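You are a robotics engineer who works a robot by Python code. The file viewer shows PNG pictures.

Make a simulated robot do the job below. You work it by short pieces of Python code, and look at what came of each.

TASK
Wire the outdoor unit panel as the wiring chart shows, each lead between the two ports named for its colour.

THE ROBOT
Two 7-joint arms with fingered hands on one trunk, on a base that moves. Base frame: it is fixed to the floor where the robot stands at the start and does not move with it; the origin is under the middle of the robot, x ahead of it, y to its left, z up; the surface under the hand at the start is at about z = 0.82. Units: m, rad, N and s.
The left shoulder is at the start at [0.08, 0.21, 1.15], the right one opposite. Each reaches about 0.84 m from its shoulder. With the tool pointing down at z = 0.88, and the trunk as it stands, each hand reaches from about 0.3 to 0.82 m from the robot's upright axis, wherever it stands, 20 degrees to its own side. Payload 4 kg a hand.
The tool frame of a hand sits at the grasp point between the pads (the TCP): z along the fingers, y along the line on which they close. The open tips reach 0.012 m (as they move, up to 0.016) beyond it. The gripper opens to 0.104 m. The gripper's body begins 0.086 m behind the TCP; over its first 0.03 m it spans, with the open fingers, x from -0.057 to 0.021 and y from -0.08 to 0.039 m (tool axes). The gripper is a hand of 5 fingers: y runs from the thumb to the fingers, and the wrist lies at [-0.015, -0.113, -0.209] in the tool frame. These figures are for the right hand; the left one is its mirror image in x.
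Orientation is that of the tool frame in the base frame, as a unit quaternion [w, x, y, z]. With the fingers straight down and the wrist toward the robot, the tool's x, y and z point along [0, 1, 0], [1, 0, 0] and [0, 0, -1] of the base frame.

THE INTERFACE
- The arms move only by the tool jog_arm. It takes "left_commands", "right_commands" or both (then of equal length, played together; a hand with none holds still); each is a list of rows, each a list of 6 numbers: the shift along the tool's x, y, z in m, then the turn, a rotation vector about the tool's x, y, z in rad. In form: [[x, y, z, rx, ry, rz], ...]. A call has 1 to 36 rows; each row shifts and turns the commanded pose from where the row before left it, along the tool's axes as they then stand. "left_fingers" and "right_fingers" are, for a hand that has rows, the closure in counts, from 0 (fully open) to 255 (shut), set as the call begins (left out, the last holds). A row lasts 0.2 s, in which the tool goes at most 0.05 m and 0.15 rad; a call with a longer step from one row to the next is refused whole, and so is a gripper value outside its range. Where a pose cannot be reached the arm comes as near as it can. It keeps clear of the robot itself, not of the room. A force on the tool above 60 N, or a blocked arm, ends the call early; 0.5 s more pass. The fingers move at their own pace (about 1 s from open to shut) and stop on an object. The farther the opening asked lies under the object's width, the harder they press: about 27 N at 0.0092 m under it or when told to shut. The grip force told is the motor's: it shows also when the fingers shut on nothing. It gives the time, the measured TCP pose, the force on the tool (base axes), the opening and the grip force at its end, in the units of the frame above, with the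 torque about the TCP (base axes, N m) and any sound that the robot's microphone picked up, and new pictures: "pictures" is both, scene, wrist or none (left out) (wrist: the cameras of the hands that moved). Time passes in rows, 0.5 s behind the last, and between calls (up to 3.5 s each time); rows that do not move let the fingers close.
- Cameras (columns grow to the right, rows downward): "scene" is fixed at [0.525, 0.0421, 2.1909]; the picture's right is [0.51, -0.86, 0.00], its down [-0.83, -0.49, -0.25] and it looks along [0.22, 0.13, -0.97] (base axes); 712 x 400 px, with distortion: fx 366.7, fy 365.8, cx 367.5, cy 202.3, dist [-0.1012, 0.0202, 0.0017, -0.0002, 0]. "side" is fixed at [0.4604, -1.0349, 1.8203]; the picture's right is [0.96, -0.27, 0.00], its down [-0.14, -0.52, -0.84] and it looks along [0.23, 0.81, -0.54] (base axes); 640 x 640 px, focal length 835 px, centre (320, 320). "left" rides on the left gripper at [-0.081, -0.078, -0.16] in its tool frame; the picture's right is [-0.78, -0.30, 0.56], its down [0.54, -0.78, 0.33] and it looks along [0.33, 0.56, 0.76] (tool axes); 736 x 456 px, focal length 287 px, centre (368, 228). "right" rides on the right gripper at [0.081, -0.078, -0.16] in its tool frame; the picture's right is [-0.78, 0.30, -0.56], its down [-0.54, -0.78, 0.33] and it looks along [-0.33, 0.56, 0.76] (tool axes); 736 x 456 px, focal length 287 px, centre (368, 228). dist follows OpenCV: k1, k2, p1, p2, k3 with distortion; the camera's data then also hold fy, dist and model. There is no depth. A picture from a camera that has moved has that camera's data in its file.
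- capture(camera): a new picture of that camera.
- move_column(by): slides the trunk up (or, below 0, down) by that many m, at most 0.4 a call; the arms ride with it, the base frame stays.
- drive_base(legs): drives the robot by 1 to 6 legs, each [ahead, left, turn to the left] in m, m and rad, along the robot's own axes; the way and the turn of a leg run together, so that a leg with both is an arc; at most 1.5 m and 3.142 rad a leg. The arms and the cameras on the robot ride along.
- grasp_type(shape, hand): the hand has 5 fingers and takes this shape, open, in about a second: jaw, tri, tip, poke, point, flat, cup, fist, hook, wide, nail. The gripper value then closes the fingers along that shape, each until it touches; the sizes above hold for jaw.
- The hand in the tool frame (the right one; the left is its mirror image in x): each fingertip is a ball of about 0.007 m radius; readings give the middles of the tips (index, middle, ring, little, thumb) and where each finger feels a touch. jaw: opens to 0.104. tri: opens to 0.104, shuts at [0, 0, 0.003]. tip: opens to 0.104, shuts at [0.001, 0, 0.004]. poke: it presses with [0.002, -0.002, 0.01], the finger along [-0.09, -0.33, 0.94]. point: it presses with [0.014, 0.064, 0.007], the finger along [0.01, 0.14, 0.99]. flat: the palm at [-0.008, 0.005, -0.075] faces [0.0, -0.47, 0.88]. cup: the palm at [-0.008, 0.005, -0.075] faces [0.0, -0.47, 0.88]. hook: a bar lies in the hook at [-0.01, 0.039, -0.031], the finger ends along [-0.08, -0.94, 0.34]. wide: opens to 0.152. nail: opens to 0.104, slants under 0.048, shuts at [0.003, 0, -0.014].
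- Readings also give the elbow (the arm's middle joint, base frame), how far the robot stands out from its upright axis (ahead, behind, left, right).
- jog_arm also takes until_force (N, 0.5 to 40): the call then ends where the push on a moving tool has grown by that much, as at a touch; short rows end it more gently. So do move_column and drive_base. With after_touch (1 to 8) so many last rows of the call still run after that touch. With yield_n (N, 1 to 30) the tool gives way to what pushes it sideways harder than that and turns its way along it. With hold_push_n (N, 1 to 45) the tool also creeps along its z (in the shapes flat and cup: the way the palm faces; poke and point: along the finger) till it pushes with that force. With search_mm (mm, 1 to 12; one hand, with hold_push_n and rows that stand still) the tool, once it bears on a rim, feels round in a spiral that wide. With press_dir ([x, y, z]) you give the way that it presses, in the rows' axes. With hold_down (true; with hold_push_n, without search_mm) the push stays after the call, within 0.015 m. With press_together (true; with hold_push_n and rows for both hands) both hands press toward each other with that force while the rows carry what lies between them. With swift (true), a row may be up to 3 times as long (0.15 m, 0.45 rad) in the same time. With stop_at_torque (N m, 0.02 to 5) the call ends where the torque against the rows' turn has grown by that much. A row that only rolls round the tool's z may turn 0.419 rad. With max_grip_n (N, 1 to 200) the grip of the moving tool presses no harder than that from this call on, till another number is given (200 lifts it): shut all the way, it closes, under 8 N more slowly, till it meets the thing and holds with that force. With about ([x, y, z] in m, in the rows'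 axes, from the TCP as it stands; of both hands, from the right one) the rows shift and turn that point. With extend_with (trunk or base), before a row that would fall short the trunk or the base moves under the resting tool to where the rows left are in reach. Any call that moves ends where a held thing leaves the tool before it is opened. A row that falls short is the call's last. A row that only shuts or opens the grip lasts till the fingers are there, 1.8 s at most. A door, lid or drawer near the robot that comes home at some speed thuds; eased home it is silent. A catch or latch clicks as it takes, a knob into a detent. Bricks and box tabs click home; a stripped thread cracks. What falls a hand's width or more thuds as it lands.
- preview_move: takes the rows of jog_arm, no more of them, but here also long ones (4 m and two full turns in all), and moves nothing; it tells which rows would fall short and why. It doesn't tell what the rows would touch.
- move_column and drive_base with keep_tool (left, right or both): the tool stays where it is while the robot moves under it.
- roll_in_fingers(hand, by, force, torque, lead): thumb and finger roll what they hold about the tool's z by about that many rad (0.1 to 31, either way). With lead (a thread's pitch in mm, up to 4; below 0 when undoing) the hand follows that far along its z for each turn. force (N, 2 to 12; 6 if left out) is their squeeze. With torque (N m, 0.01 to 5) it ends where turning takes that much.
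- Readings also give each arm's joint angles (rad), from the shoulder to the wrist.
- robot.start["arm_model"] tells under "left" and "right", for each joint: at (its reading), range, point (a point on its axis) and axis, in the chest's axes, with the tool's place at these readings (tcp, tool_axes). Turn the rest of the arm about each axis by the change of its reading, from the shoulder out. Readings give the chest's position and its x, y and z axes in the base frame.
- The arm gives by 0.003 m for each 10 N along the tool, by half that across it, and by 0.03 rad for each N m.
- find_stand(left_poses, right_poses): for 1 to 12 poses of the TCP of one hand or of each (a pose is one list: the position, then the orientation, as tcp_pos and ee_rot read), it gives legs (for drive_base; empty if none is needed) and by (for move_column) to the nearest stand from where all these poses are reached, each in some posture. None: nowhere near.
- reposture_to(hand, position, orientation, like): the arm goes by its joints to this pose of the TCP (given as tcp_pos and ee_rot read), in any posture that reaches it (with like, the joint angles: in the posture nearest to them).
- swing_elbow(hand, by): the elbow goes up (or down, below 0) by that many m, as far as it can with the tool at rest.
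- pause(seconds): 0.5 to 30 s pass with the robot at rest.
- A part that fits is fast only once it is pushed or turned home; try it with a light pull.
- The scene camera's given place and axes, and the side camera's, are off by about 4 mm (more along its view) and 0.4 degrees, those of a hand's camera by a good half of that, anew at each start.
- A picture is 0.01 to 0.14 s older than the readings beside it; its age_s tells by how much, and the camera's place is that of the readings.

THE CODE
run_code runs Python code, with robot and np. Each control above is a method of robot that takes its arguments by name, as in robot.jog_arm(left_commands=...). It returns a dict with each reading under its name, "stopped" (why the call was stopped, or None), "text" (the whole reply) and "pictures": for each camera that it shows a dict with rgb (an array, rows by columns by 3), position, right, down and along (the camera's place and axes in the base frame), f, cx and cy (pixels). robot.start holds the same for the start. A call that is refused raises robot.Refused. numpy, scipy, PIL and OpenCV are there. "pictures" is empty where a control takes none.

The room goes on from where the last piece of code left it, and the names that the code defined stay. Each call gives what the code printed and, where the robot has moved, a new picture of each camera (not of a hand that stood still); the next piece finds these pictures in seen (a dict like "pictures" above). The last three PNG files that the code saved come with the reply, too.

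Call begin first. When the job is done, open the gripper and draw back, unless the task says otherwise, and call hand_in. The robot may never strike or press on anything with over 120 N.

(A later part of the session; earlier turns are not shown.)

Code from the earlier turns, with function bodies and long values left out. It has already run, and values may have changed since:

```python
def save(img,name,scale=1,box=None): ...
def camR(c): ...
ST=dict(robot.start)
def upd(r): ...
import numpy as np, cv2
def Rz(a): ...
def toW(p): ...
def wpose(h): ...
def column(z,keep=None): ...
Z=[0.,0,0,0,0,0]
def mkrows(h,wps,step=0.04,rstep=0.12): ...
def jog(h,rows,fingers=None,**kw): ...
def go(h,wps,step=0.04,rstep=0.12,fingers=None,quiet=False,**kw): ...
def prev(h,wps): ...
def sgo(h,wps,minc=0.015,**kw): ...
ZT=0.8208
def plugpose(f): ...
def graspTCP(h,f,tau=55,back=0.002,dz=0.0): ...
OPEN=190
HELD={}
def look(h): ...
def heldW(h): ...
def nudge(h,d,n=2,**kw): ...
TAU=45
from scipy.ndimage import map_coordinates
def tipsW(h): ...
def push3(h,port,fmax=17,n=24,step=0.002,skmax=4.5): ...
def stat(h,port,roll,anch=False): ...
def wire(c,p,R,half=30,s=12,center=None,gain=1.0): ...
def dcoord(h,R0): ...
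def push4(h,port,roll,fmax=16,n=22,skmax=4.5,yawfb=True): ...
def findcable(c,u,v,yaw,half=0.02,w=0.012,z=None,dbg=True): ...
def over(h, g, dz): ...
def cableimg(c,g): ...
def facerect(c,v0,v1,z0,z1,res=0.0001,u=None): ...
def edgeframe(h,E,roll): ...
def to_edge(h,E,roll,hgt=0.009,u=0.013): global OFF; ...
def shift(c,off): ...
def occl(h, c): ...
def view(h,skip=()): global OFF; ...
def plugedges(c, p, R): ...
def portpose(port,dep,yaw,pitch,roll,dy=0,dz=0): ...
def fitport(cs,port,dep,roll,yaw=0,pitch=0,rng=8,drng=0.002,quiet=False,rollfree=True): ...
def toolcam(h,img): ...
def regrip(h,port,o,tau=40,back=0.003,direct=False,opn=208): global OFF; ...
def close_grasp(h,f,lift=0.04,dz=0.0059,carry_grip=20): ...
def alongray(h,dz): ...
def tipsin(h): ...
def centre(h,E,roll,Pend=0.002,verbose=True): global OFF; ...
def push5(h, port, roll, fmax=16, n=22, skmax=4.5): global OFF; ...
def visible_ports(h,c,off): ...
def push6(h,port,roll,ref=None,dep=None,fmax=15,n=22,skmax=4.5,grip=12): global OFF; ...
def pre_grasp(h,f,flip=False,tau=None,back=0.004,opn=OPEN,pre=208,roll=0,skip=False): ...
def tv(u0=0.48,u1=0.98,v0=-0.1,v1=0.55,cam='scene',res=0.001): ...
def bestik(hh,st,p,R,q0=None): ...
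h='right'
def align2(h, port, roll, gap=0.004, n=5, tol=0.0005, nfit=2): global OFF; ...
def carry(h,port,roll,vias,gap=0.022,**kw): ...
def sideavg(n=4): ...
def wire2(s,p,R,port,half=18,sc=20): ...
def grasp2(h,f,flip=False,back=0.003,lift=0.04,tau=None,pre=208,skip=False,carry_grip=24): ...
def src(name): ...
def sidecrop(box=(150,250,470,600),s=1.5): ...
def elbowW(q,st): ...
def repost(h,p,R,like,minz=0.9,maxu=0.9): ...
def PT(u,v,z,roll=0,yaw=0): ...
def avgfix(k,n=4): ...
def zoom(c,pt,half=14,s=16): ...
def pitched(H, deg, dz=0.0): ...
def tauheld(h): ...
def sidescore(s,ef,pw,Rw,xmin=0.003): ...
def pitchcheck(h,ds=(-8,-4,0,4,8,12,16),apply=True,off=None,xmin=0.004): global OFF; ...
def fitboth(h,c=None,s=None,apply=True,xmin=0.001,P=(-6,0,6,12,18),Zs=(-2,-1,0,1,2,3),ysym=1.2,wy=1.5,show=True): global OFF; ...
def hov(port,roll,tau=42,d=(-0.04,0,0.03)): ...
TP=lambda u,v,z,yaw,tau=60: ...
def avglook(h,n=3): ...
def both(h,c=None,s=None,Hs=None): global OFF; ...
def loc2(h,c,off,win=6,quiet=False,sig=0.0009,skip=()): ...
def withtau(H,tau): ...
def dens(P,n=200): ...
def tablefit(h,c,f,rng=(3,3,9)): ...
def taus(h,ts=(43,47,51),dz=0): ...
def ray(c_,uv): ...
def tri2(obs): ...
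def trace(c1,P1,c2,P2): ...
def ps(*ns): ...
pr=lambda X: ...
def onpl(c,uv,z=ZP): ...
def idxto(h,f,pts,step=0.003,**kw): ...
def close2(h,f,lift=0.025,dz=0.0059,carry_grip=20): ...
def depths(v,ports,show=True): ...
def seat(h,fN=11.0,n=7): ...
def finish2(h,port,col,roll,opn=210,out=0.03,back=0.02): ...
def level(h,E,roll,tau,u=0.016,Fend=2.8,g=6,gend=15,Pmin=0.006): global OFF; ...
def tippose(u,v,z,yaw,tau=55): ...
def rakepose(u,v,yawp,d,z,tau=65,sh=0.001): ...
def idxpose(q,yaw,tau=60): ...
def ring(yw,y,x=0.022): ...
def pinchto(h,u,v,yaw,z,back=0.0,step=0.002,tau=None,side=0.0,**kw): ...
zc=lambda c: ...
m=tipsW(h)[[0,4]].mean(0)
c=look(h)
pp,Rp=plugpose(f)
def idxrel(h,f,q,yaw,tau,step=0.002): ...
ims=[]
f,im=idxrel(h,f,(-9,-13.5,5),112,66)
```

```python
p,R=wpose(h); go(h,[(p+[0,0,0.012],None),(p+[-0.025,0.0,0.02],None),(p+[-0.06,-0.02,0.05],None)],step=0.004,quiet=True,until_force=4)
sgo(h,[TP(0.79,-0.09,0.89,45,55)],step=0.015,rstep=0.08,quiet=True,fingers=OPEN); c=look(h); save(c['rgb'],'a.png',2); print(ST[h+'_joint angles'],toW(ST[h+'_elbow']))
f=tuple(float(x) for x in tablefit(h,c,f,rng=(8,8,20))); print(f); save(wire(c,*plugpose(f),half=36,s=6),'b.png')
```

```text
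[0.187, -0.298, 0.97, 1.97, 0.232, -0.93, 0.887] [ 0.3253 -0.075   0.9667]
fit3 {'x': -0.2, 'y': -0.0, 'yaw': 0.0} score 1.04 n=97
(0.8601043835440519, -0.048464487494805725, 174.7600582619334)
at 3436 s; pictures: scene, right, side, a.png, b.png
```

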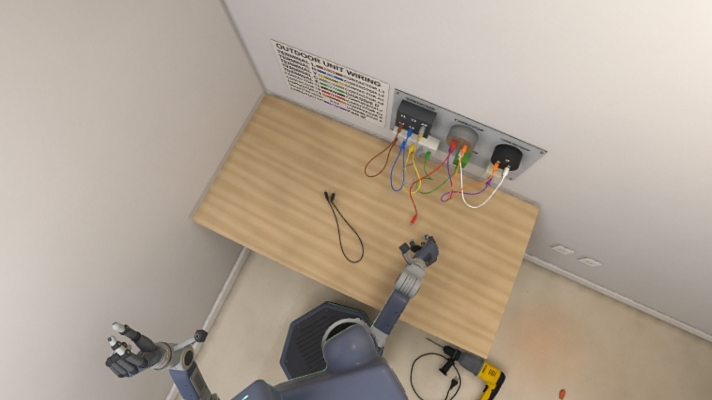

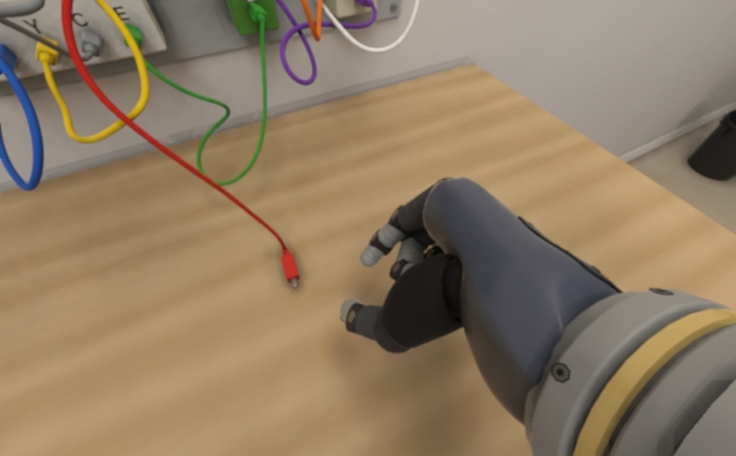

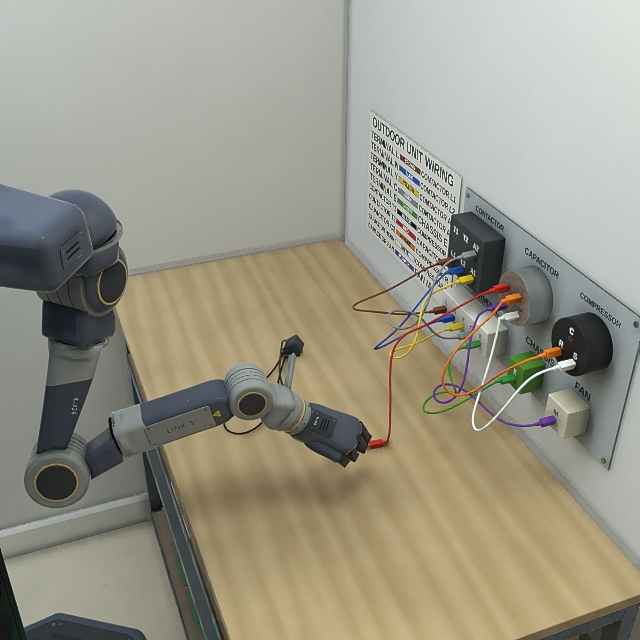

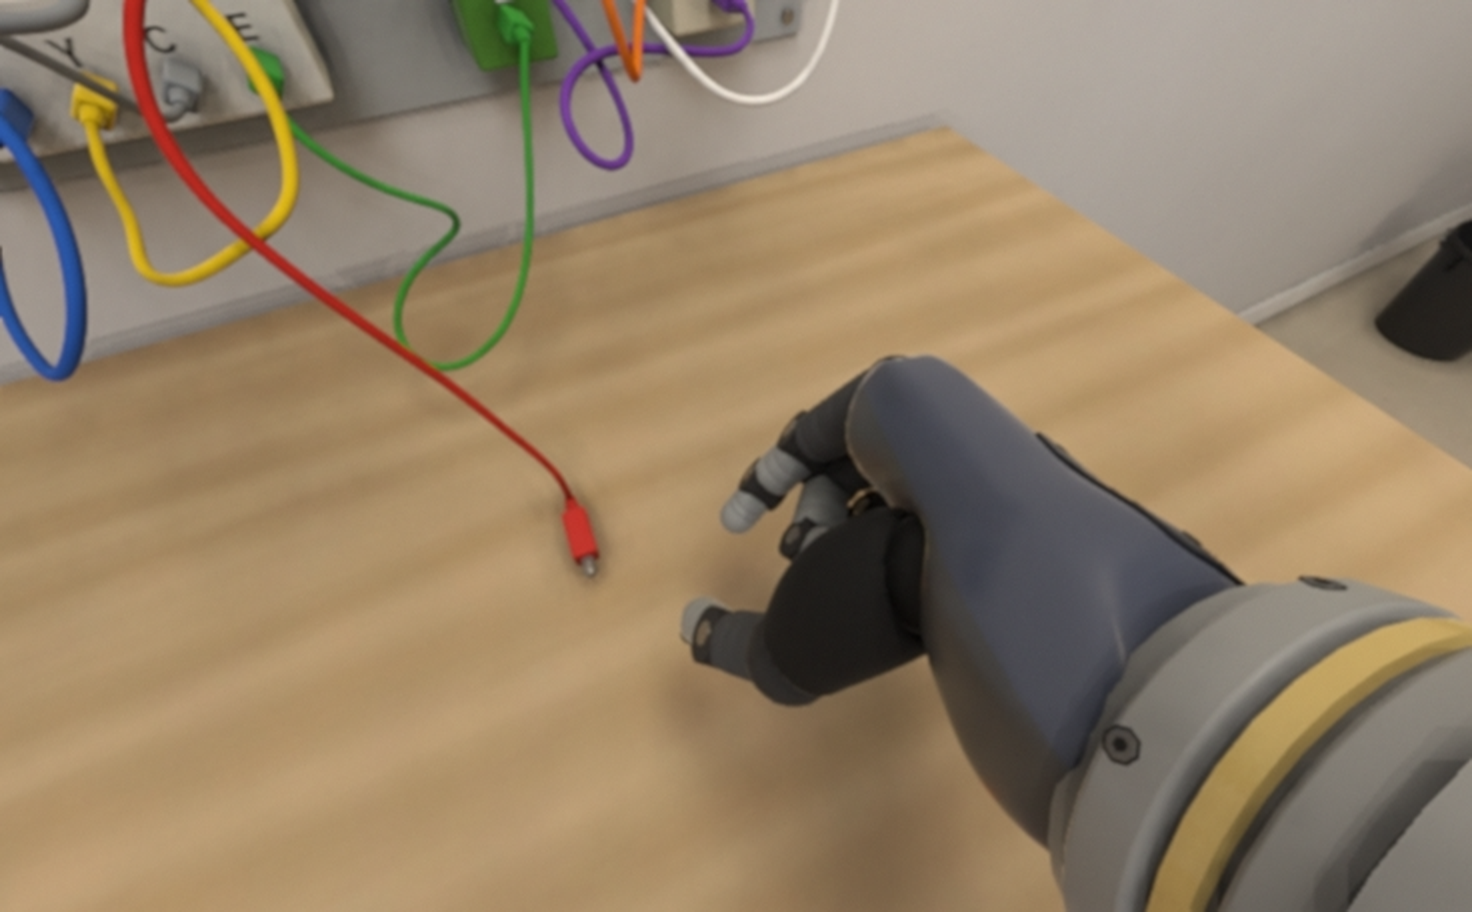

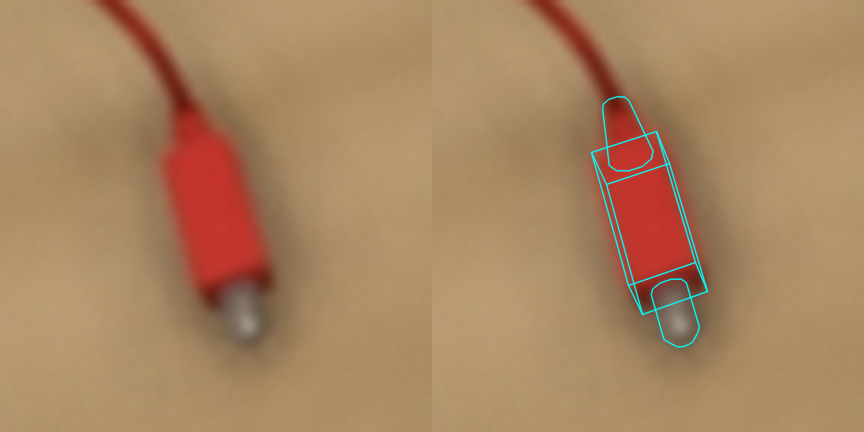

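```python
g=(f[0],f[1],f[2]+180-360); p,R=graspTCP(h,g,55,0.0)
sgo(h,[TP(0.80,-0.06,0.885,15,55),(p+[-0.02,0,0.035],R)],step=0.012,rstep=0.06,quiet=True,fingers=OPEN,minc=0.005); print(ST[h+'_joint angles'],toW(ST[h+'_elbow']))
c=look(h); f=tuple(float(x) for x in tablefit(h,c,f)); print(f); im0=wire(c,*plugpose(f),half=40,s=6)
pre_grasp(h,f,flip=True,tau=55,back=0.002,pre=205)
F=toW(ST[h+'_mean force'])
if F[2]>1.3: nudge(h,[0,0,(F[2]-1.0)*0.0005],2)
im=close2(h,f,lift=0.012); save(np.vstack([im0,im]),'a.png')
```

```text
[0.213, 0.187, 0.525, 1.604, -0.89, -1.45, 2.056] [0.4295 0.0161 0.9537]
fit3 {'x': 0.2, 'y': 0.0, 'yaw': 0.2} score 1.07 n=81
(0.8586479884161944, -0.04725187372615445, 174.96422594083316)
touch 1.7/1.4N 1.3/2.0N {4: [-0.0, 2.0, -10.0]} tips z [8.  9.4]
fit3 {'x': 0.7, 'y': 1.2, 'yaw': 0.9} score 1.03 n=65
fit3 {'x': -0.0, 'y': 0.2, 'yaw': 0.4} score 1.03 n=63
fit3 {'x': -0.2, 'y': 0.2, 'yaw': -1.2} score 1.12 n=57
e 0.3 F [-0.   0.2  0.8] g 9 tips in plug frame mm [[2.3, 10.9, 3.6], [2.6, -12.4, 5.2]]
at 3452 s; pictures: scene, right, side, a.png
```

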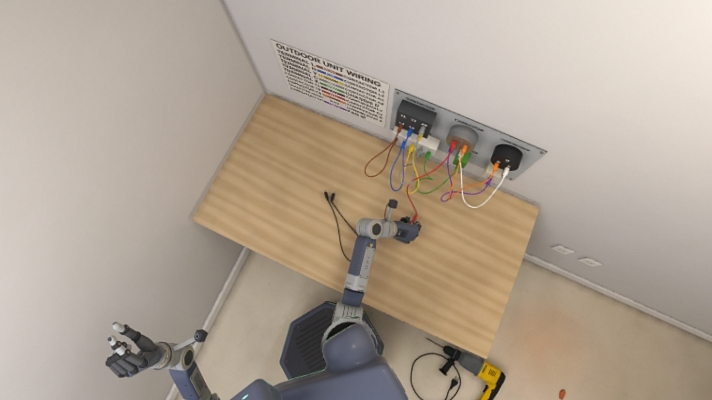

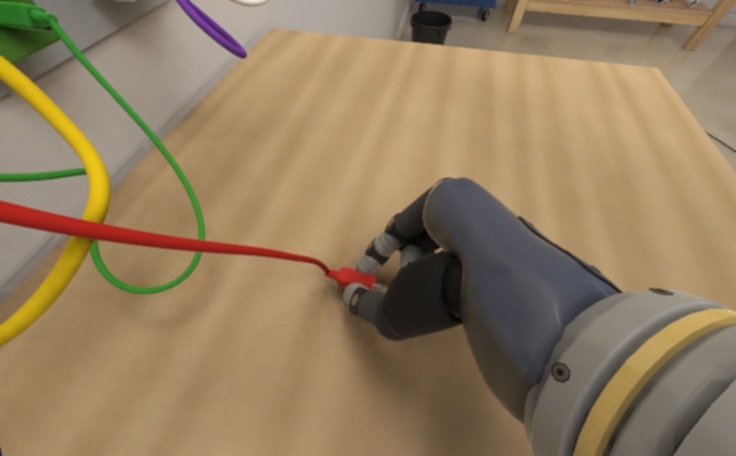

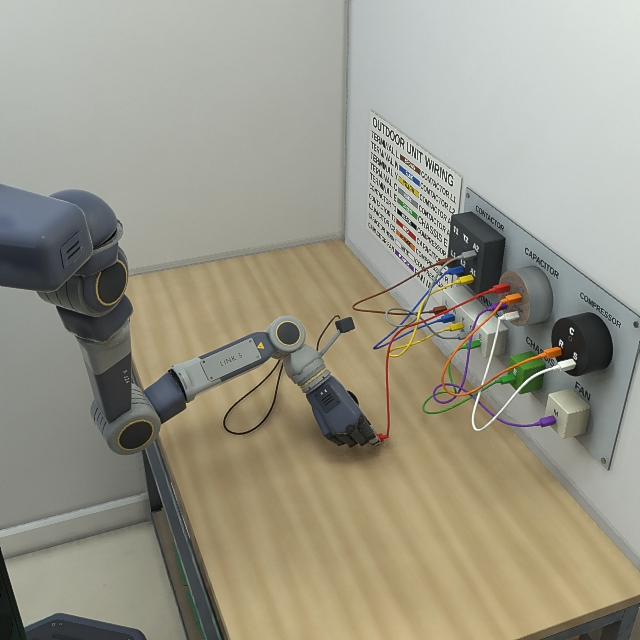

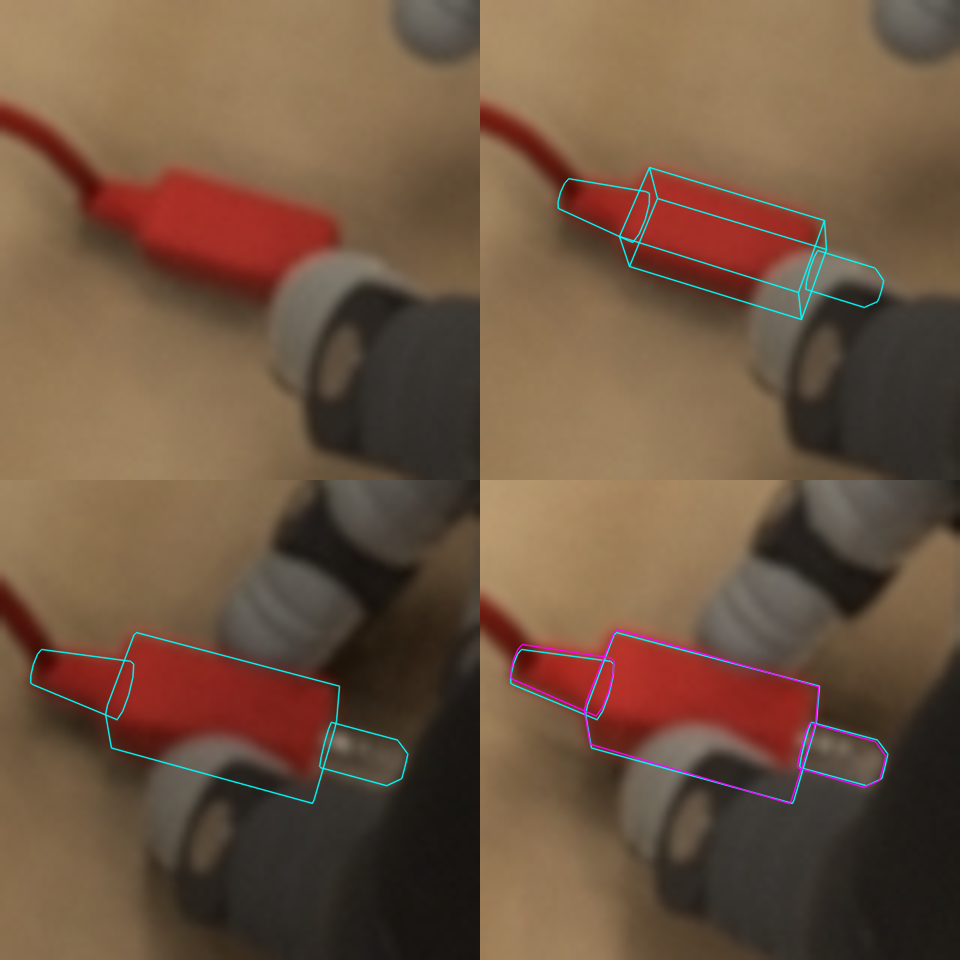

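```python
def hingeW(h): pw,Rw=heldW(h); return pw+Rw@[-0.022,0,0]
def hinge_to(h,q,yawp,step=0.004,**kw):
    pp,Rp=HELD[h]; Rw=Rz(np.radians(yawp)); R=Rw@Rp.T; w=[(np.array(q)-R@(pp+Rp@[-0.022,0,0]),R)]
    t=prev(h,w)['text']
    if not t.startswith('every'): raise Exception(t.split(chr(10))[0])
    r=go(h,w,step=step,rstep=0.04,quiet=True,until_force=2.5,**kw); print(hingeW(h).round(3),'chord %.3f'%np.linalg.norm(hingeW(h)-[1.05,-0.0615,1.11]),toW(ST[h+'_wrist_force']).round(1),ST[h+'_joint angles']); return r
column(1.28,keep=h); ims=[]
for q in ((0.85,-0.08,0.84),(0.825,-0.10,0.84),(0.81,-0.11,0.845)):
    hinge_to(h,q,178); ims.append(cv2.resize(avgfix('side',2)['rgb'][260:500,300:540].astype(np.uint8),None,fx=2,fy=2,interpolation=cv2.INTER_CUBIC))
save(np.hstack(ims),'a.png')
```

```text
[ 0.852 -0.08   0.839] chord 0.336 [ 1.1 -0.2 -0.5] [0.239, 0.052, 0.552, 1.566, -0.826, -1.274, 2.105]
[ 0.822 -0.1    0.84 ] chord 0.356 [-0.1 -0.5 -1. ] [0.236, -0.079, 0.543, 1.667, -0.763, -1.269, 2.126]
[ 0.811 -0.109  0.845] chord 0.360 [-0.5 -0.9 -0.4] [0.239, -0.124, 0.539, 1.714, -0.745, -1.281, 2.128]
at 3460 s; pictures: scene, right, left, side, a.png
```

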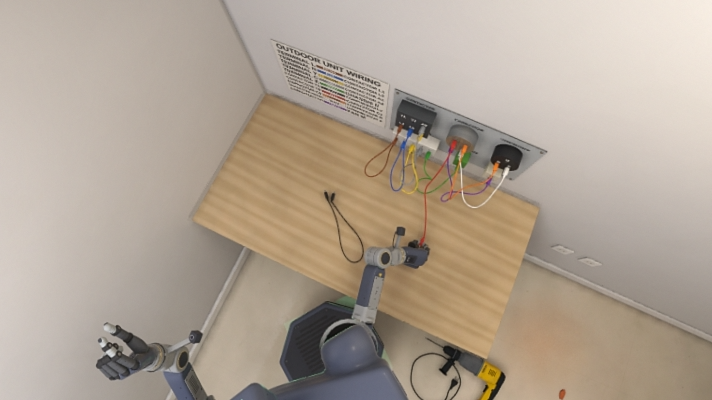

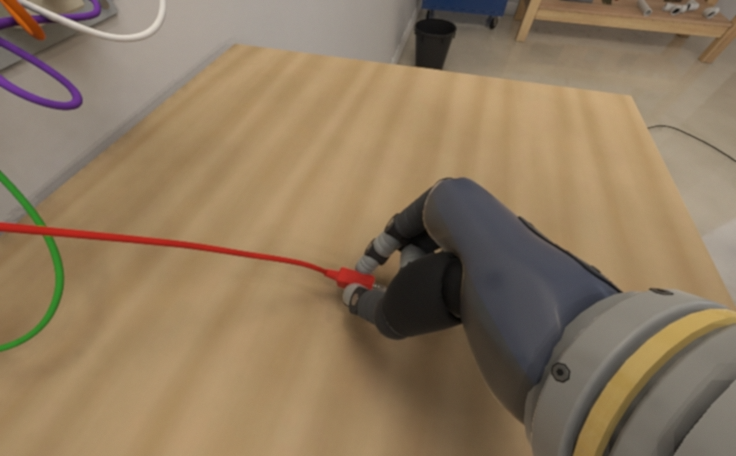

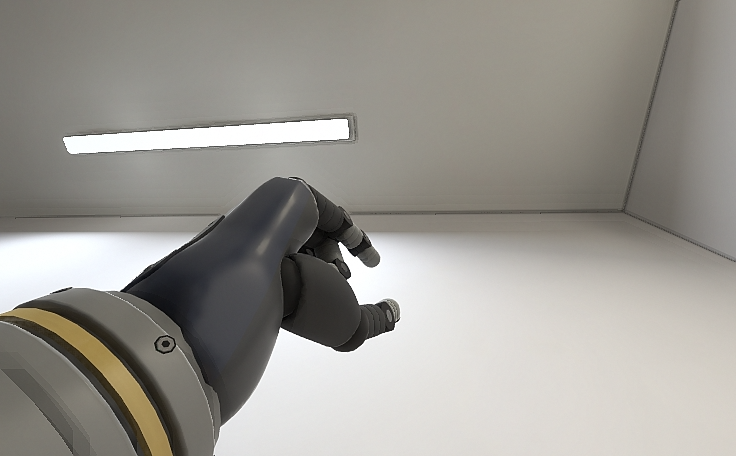

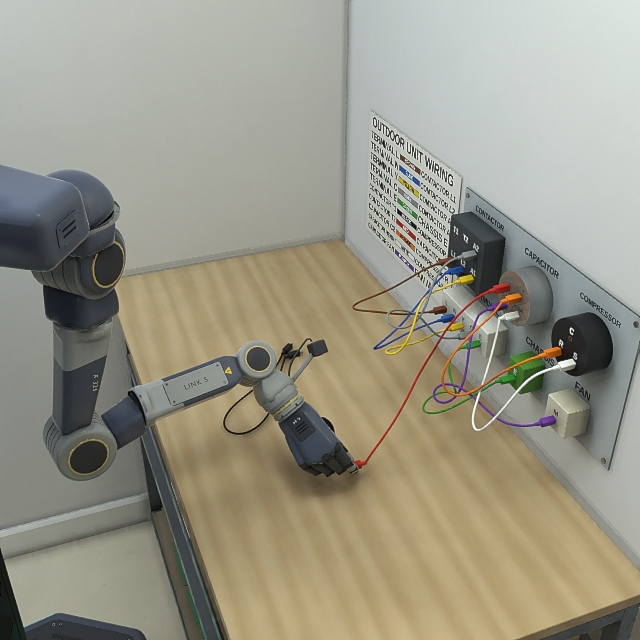

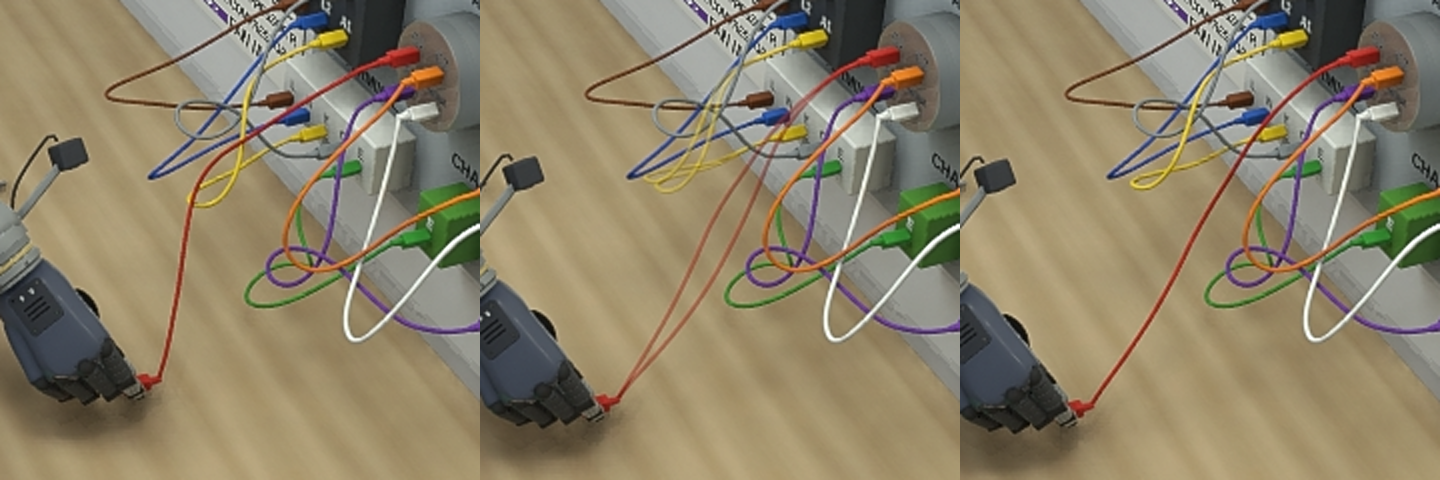

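```python
ims=[]
for q in ((0.84,-0.11,0.834),(0.86,-0.12,0.832),(0.88,-0.13,0.832)):
    hinge_to(h,q,178); upd(robot.pause(seconds=1)); ims.append(cv2.resize(avgfix('side',2)['rgb'][260:500,300:540].astype(np.uint8),None,fx=2,fy=2,interpolation=cv2.INTER_CUBIC))
save(np.hstack(ims),'a.png')
```

```text
[ 0.841 -0.112  0.837] chord 0.348 [ 0.8  0.5 -1.2] [0.272, -0.014, 0.586, 1.597, -0.78, -1.201, 2.072]
[ 0.861 -0.12   0.83 ] chord 0.343 [-1.   0.1 -0.4] [0.316, 0.068, 0.623, 1.52, -0.801, -1.141, 2.019]
[ 0.881 -0.128  0.834] chord 0.331 [ 0.9 -0.3 -0.5] [0.365, 0.143, 0.651, 1.466, -0.82, -1.096, 1.957]
at 3468 s; pictures: scene, right, side, a.png
```

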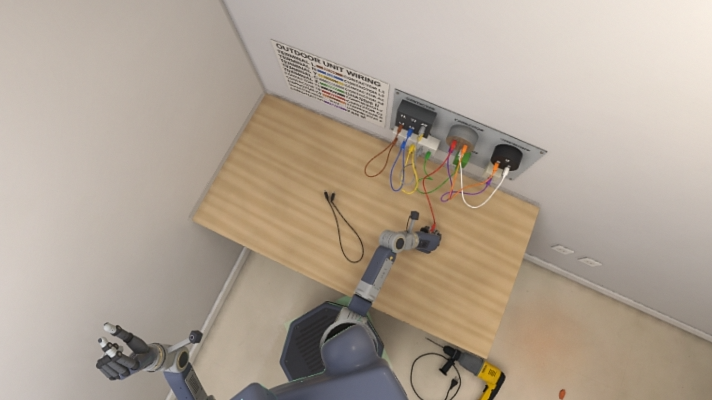

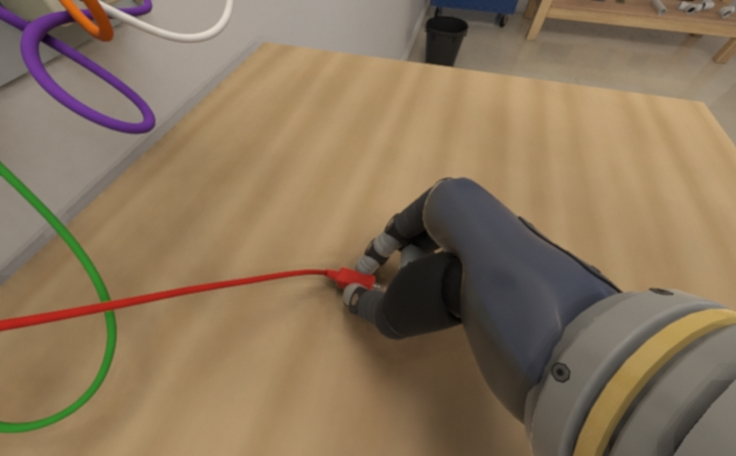

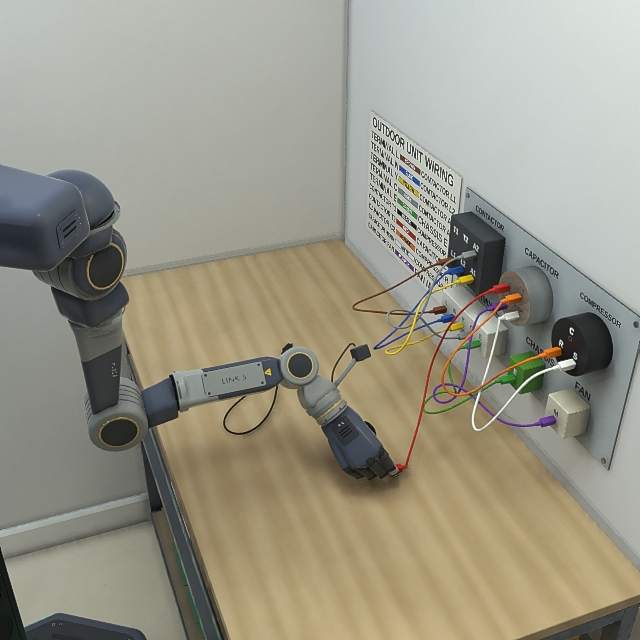

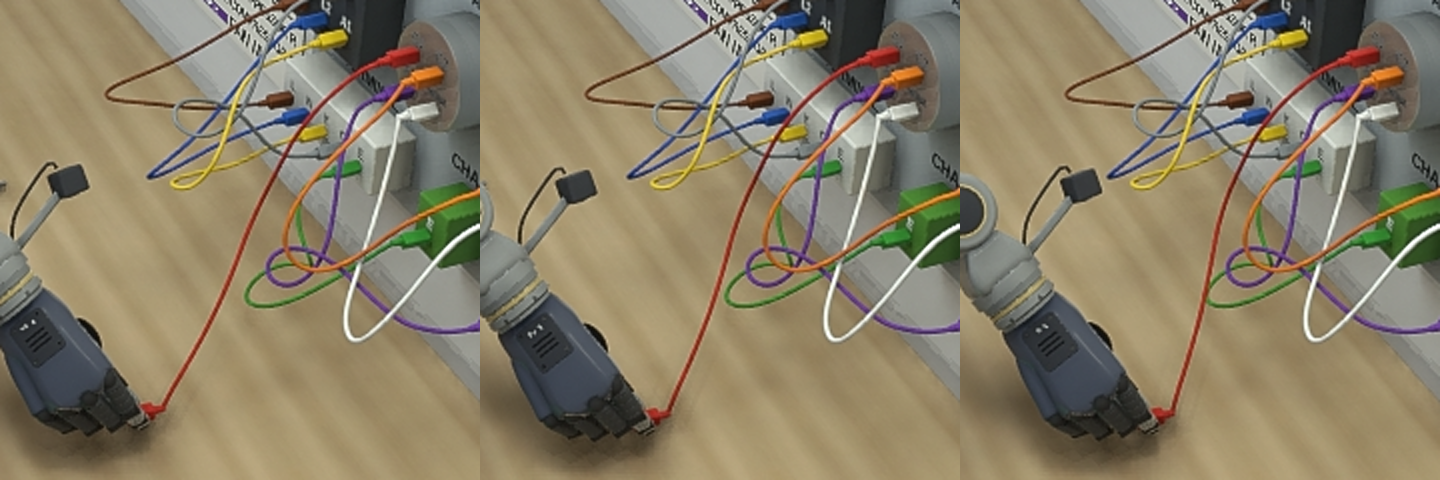

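```python
def redtrace(h,n=9):
    c=look(h); s=avgfix('side',3); hg=hingeW(h) if h in HELD else None; out=[]
    def msk(im):
        im=im.astype(float); return cv2.GaussianBlur(np.clip((im[...,0]-1.9*np.maximum(im[...,1],im[...,2]))/25,0,1),(0,0),0.9)
    M=[msk(c['rgb']),msk(s['rgb'])]
    def sc(X):
        t=np.ones(len(X))
        for cam,m in zip((c,s),M):
            q=(X-cam['position'])@camR(cam).T; uv=q[:,:2]/q[:,2:]*cam['f']+[cam['cx'],cam['cy']]
            t*=map_coordinates(m,[uv[:,1],uv[:,0]],order=1)
        return t
    return c,s,sc
from scipy.ndimage import map_coordinates
def slope(h,hg):
    c,s,sc=redtrace(h); res=[]
    for r_ in (0.025,0.05,0.08):
        A,E=np.meshgrid(np.radians(np.arange(-90,150,1.5)),np.radians(np.arange(5,88,1.0))); A=A.ravel(); E=E.ravel()
        X=hg+r_*np.stack([np.cos(E)*np.cos(A),np.cos(E)*np.sin(A),np.sin(E)],1); t=sc(X); k=t.argmax(); res.append('r%.0f az %.0f el %.0f (%.2f)'%(r_*1000,np.degrees(A[k]),np.degrees(E[k]),t[k]))
    print(res)
slope(h,hingeW(h))
for q in ((0.84,-0.09,0.832),(0.84,-0.04,0.832),(0.85,0.0,0.832)):
    hinge_to(h,q,178); upd(robot.pause(seconds=1)); slope(h,hingeW(h))
```

```text
['r25 az 44 el 44 (0.59)', 'r50 az 45 el 39 (0.58)', 'r80 az 46 el 38 (0.61)']
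[ 0.84  -0.089  0.832] chord 0.350 [ 0.4  0.4 -0.2] [0.236, 0.0, 0.555, 1.576, -0.805, -1.246, 2.135]
['r25 az 21 el 48 (0.52)', 'r50 az 22 el 42 (0.43)', 'r80 az 24 el 40 (0.48)']
[ 0.839 -0.041  0.832] chord 0.349 [-0.  -0.4 -0.1] [0.162, 0.042, 0.48, 1.541, -0.852, -1.356, 2.238]
['r25 az 2 el 48 (0.52)', 'r50 az 6 el 42 (0.49)', 'r80 az 7 el 41 (0.50)']
[ 0.85  -0.     0.832] chord 0.348 [-1.2 -0.3  0.3] [0.126, 0.138, 0.445, 1.454, -0.901, -1.412, 2.286]
['r25 az -9 el 48 (0.51)', 'r50 az -6 el 41 (0.48)', 'r80 az -4 el 39 (0.51)']
at 3482 s; pictures: scene, right, side
```

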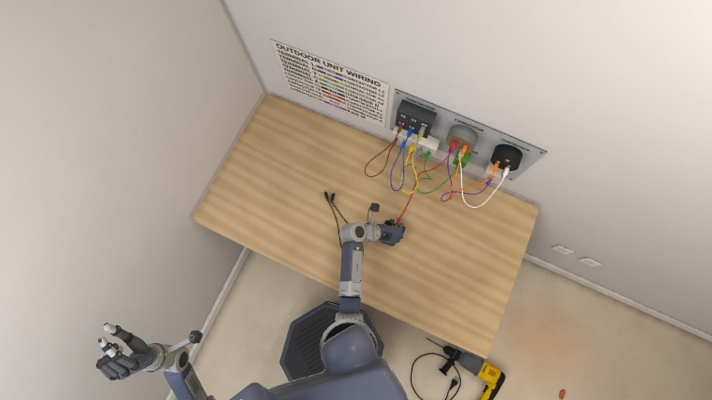

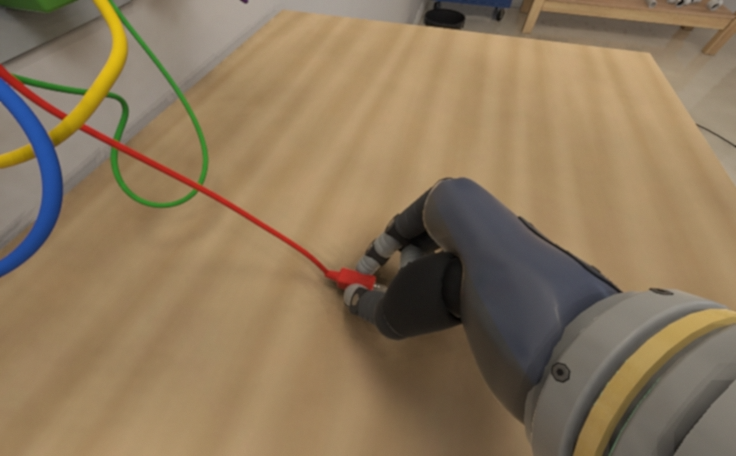

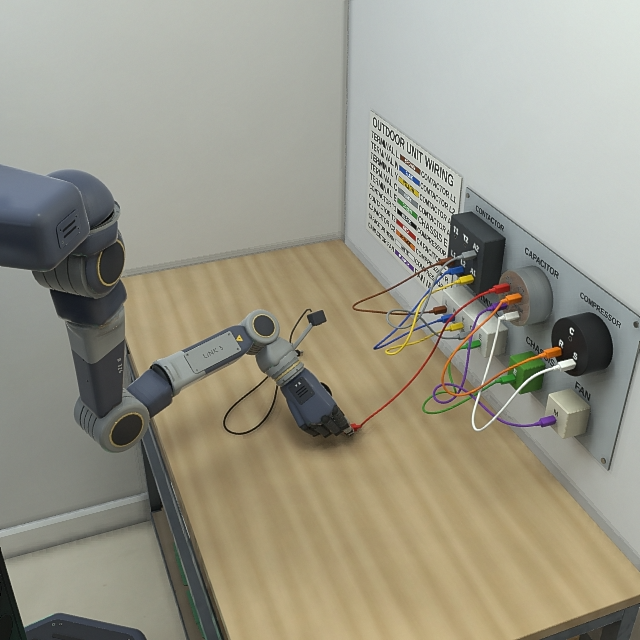

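```python
hinge_to(h,(0.853,-0.035,0.832),150); pw,Rw=heldW(h)
p,R=wpose(h); r=jog(h,mkrows(h,[(p-[0,0,0.010],None)],0.001),until_force=2.0); print(r['stopped'] is not None,heldW(h)[0])
pw,Rw=heldW(h); f=(pw[0],pw[1],150.0); jog(h,[Z]*3,fingers=200); HELD.pop(h,None)
p,R=wpose(h); go(h,[(p+[0,0,0.015],None),(p+[-0.035,0.01,0.045],None)],step=0.005,quiet=True)
c=look(h); f=tuple(float(x) for x in tablefit(h,c,f,rng=(6,6,20))); print(f,ST[h+'_joint angles'],toW(ST[h+'_elbow'])); save(wire(c,*plugpose(f),half=36,s=6),'a.png')
pp,Rp=plugpose(f); slope(h,pp+Rp@[-0.022,0,0])
```

```text
[ 0.855 -0.036  0.832] chord 0.341 [ 0.6 -0.7  0. ] [0.223, 0.436, 0.515, 1.126, -1.051, -1.656, 2.58]
True [ 0.8343 -0.0228  0.8258]
fit3 {'x': -0.4, 'y': 0.1, 'yaw': -0.2} score 1.02 n=114
(0.8356961119420525, -0.02499151611291448, 150.8316335273877) [0.117, 0.353, 0.499, 1.356, -1.021, -1.817, 2.513] [0.4608 0.0529 0.9916]
['r25 az 148 el 5 (1.00)', 'r50 az 7 el 44 (0.46)', 'r80 az 9 el 43 (0.52)']
at 3494 s; pictures: scene, right, side, a.png
```

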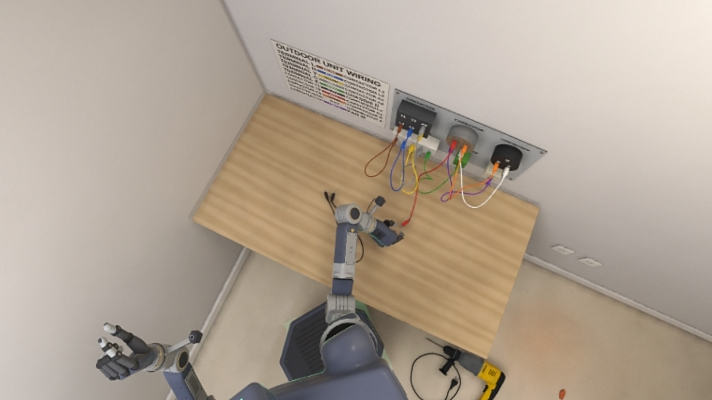

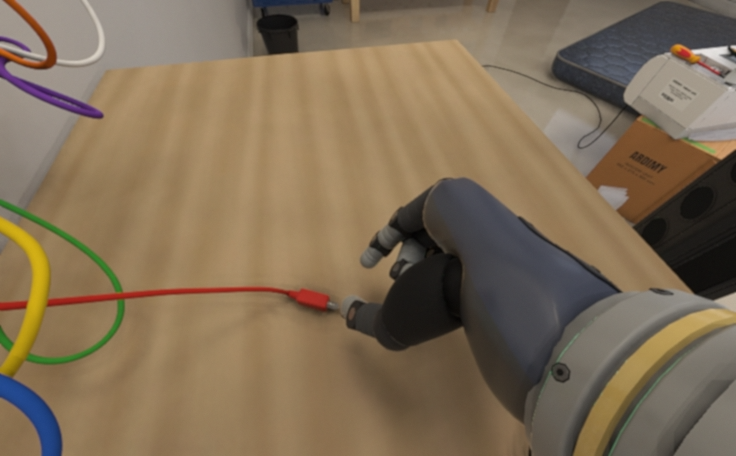

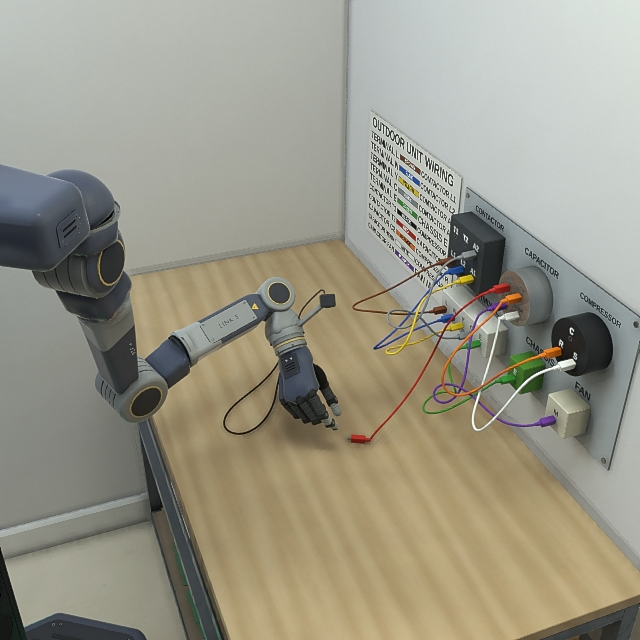

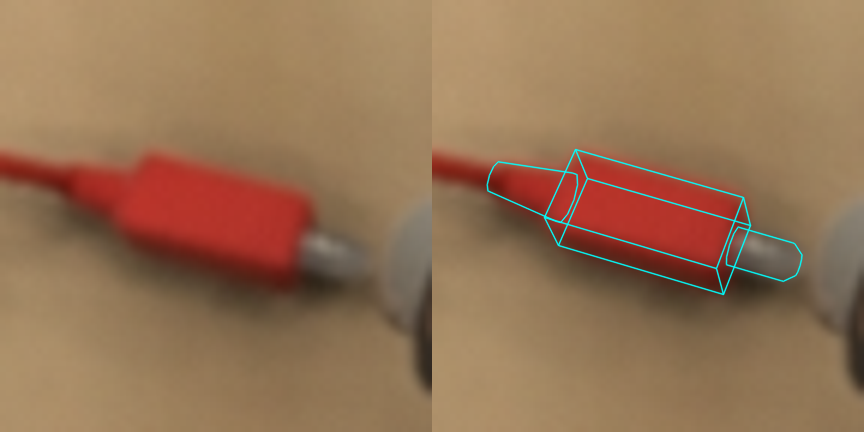

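```python
jog(h,[Z]*2,fingers=OPEN); pp,Rp=plugpose(f); piv=pp+Rp@[-0.020,0,0]
w=[idxpose(ring(f[2],0.024,0.033)+[0,0,0.04],35,55),idxpose(ring(f[2],0.024,0.033),35,55)]+[idxpose(ring(yw,0.0115,0.033),35,55) for yw in np.linspace(f[2],93,7)]
sgo(h,w[:1],step=0.01,rstep=0.08,quiet=True,minc=0.001); sgo(h,w[1:],step=0.003,rstep=0.05,quiet=True,minc=0.001,until_force=3); im0=look(h)['rgb'][200:344,240:528]
p,R=wpose(h); go(h,[(p+[-0.008,0,0.003],None),(p+[-0.03,-0.02,0.05],None)],step=0.005,quiet=True)
c=look(h); f=tuple(float(x) for x in tablefit(h,c,(*(piv+Rz(np.radians(100))@[0.02,0,0])[:2],100),rng=(6,6,15))); print(f,ST[h+'_joint angles']); save(np.vstack([cv2.resize(im0,None,fx=3,fy=3),wire(c,*plugpose(f),half=36,s=6)]),'a.png')
pp,Rp=plugpose(f); slope(h,pp+Rp@[-0.022,0,0])
```

```text
fit3 {'x': -0.1, 'y': -0.2, 'yaw': -0.1} score 1.02 n=109
(0.8559816107409803, -0.015360636784059386, 100.68148547267117) [0.152, -0.251, 0.555, 1.899, -0.401, -0.99, 1.592]
['r25 az 102 el 6 (1.00)', 'r50 az 9 el 42 (0.38)', 'r80 az 10 el 40 (0.41)']
at 3509 s; pictures: scene, right, side, a.png
```

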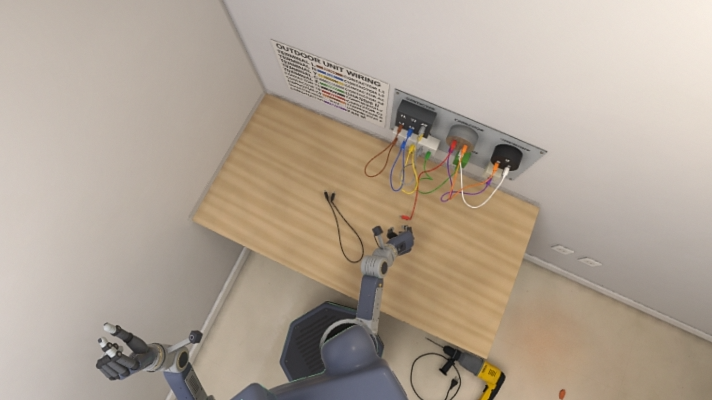

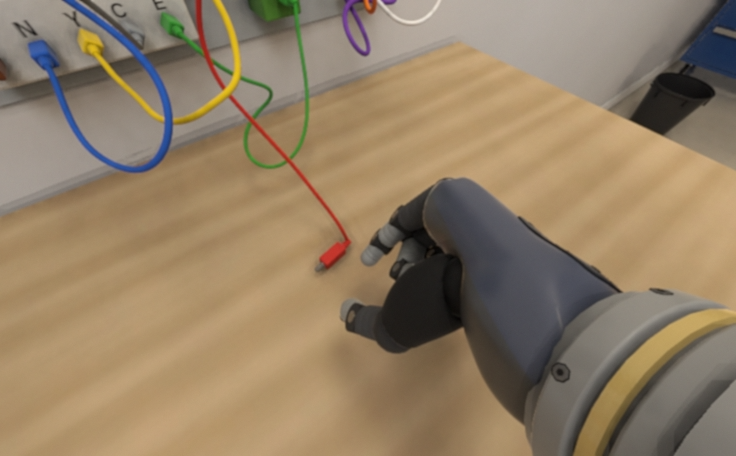

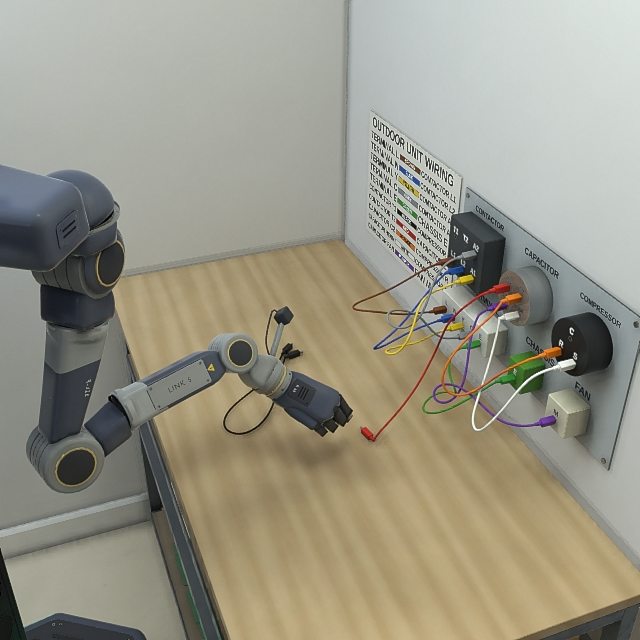

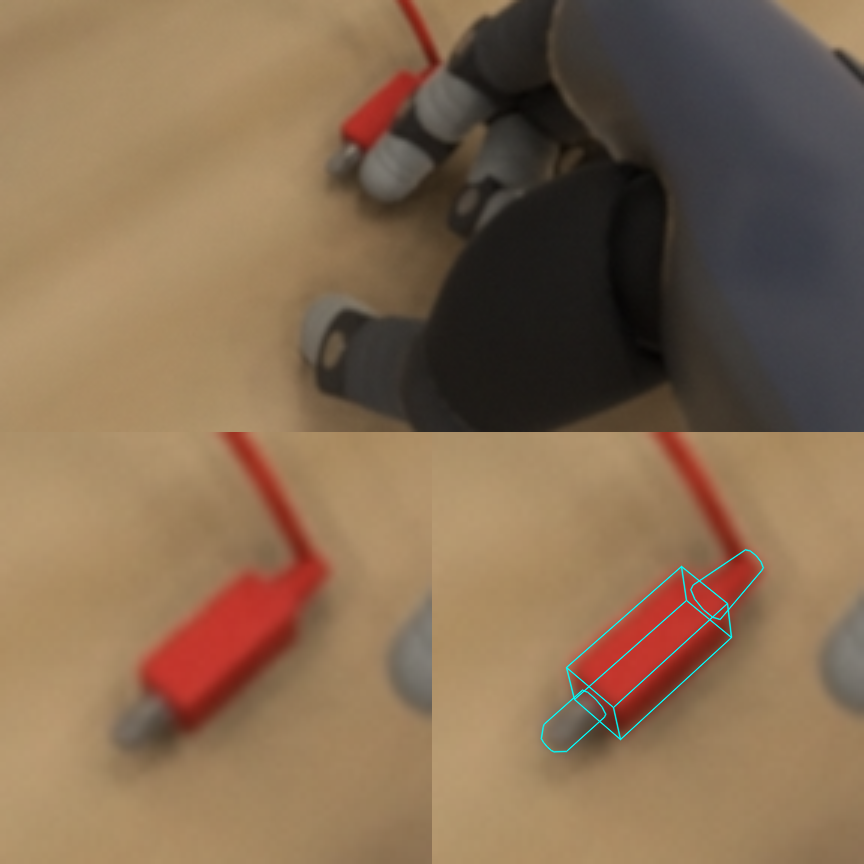

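```python
p,R=graspTCP(h,f,55)
sgo(h,[TP(0.80,-0.06,0.90,70,55),(p+[-0.045,-0.01,0.055],R)],step=0.015,rstep=0.08,quiet=True,fingers=210); column(1.255,keep=h); print(ST[h+'_joint angles'],toW(ST[h+'_elbow']))
c=look(h); f=tuple(float(x) for x in tablefit(h,c,f)); print(f); ims=[]
pp,Rp=plugpose(f); R=TP(0.8,0,0.9,f[2],55)[1]; ti=np.array(ST[h+'_fingertips'][0])
sgo(h,[(pp+Rp@(np.array(q)/1000)-R@ti,R) for q in ((6,10,35),(5,-12,22))],step=0.005,quiet=True,minc=0.002)
f,im=idxrel(h,f,(4,-15,11),f[2],55); ims.append(im)
f,im=idxrel(h,f,(-2,-15.5,6.5),f[2]-2,55); ims.append(im); print(ST[h+'_joint angles'])
save(np.vstack(ims),'a.png')
```

```text
[-0.798, -0.719, 1.677, 1.503, 1.386, -1.012, -0.103] [ 0.4283 -0.2155  1.0332]
fit3 {'x': 0.0, 'y': -0.3, 'yaw': -0.1} score 0.78 n=68
(0.8580044280459906, -0.015771546973531766, 100.45019859228846)
fit3 {'x': 0.0, 'y': 0.3, 'yaw': -0.9} score 0.87 n=41
[  0.8561  -0.0159 100.8388] [[5.5, -16.1, 11.7], [5.0, 16.2, 13.2]] None
fit3 {'x': 0.0, 'y': -0.0, 'yaw': 0.0} score 0.98 n=73
[  0.8567  -0.016  102.1473] [[-3.0, -14.5, 6.3], [-1.6, 17.8, 7.8]] None
[-1.009, -0.702, 1.742, 1.255, 1.417, -0.867, -0.188]
at 3521 s; pictures: scene, right, left, side, a.png
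```

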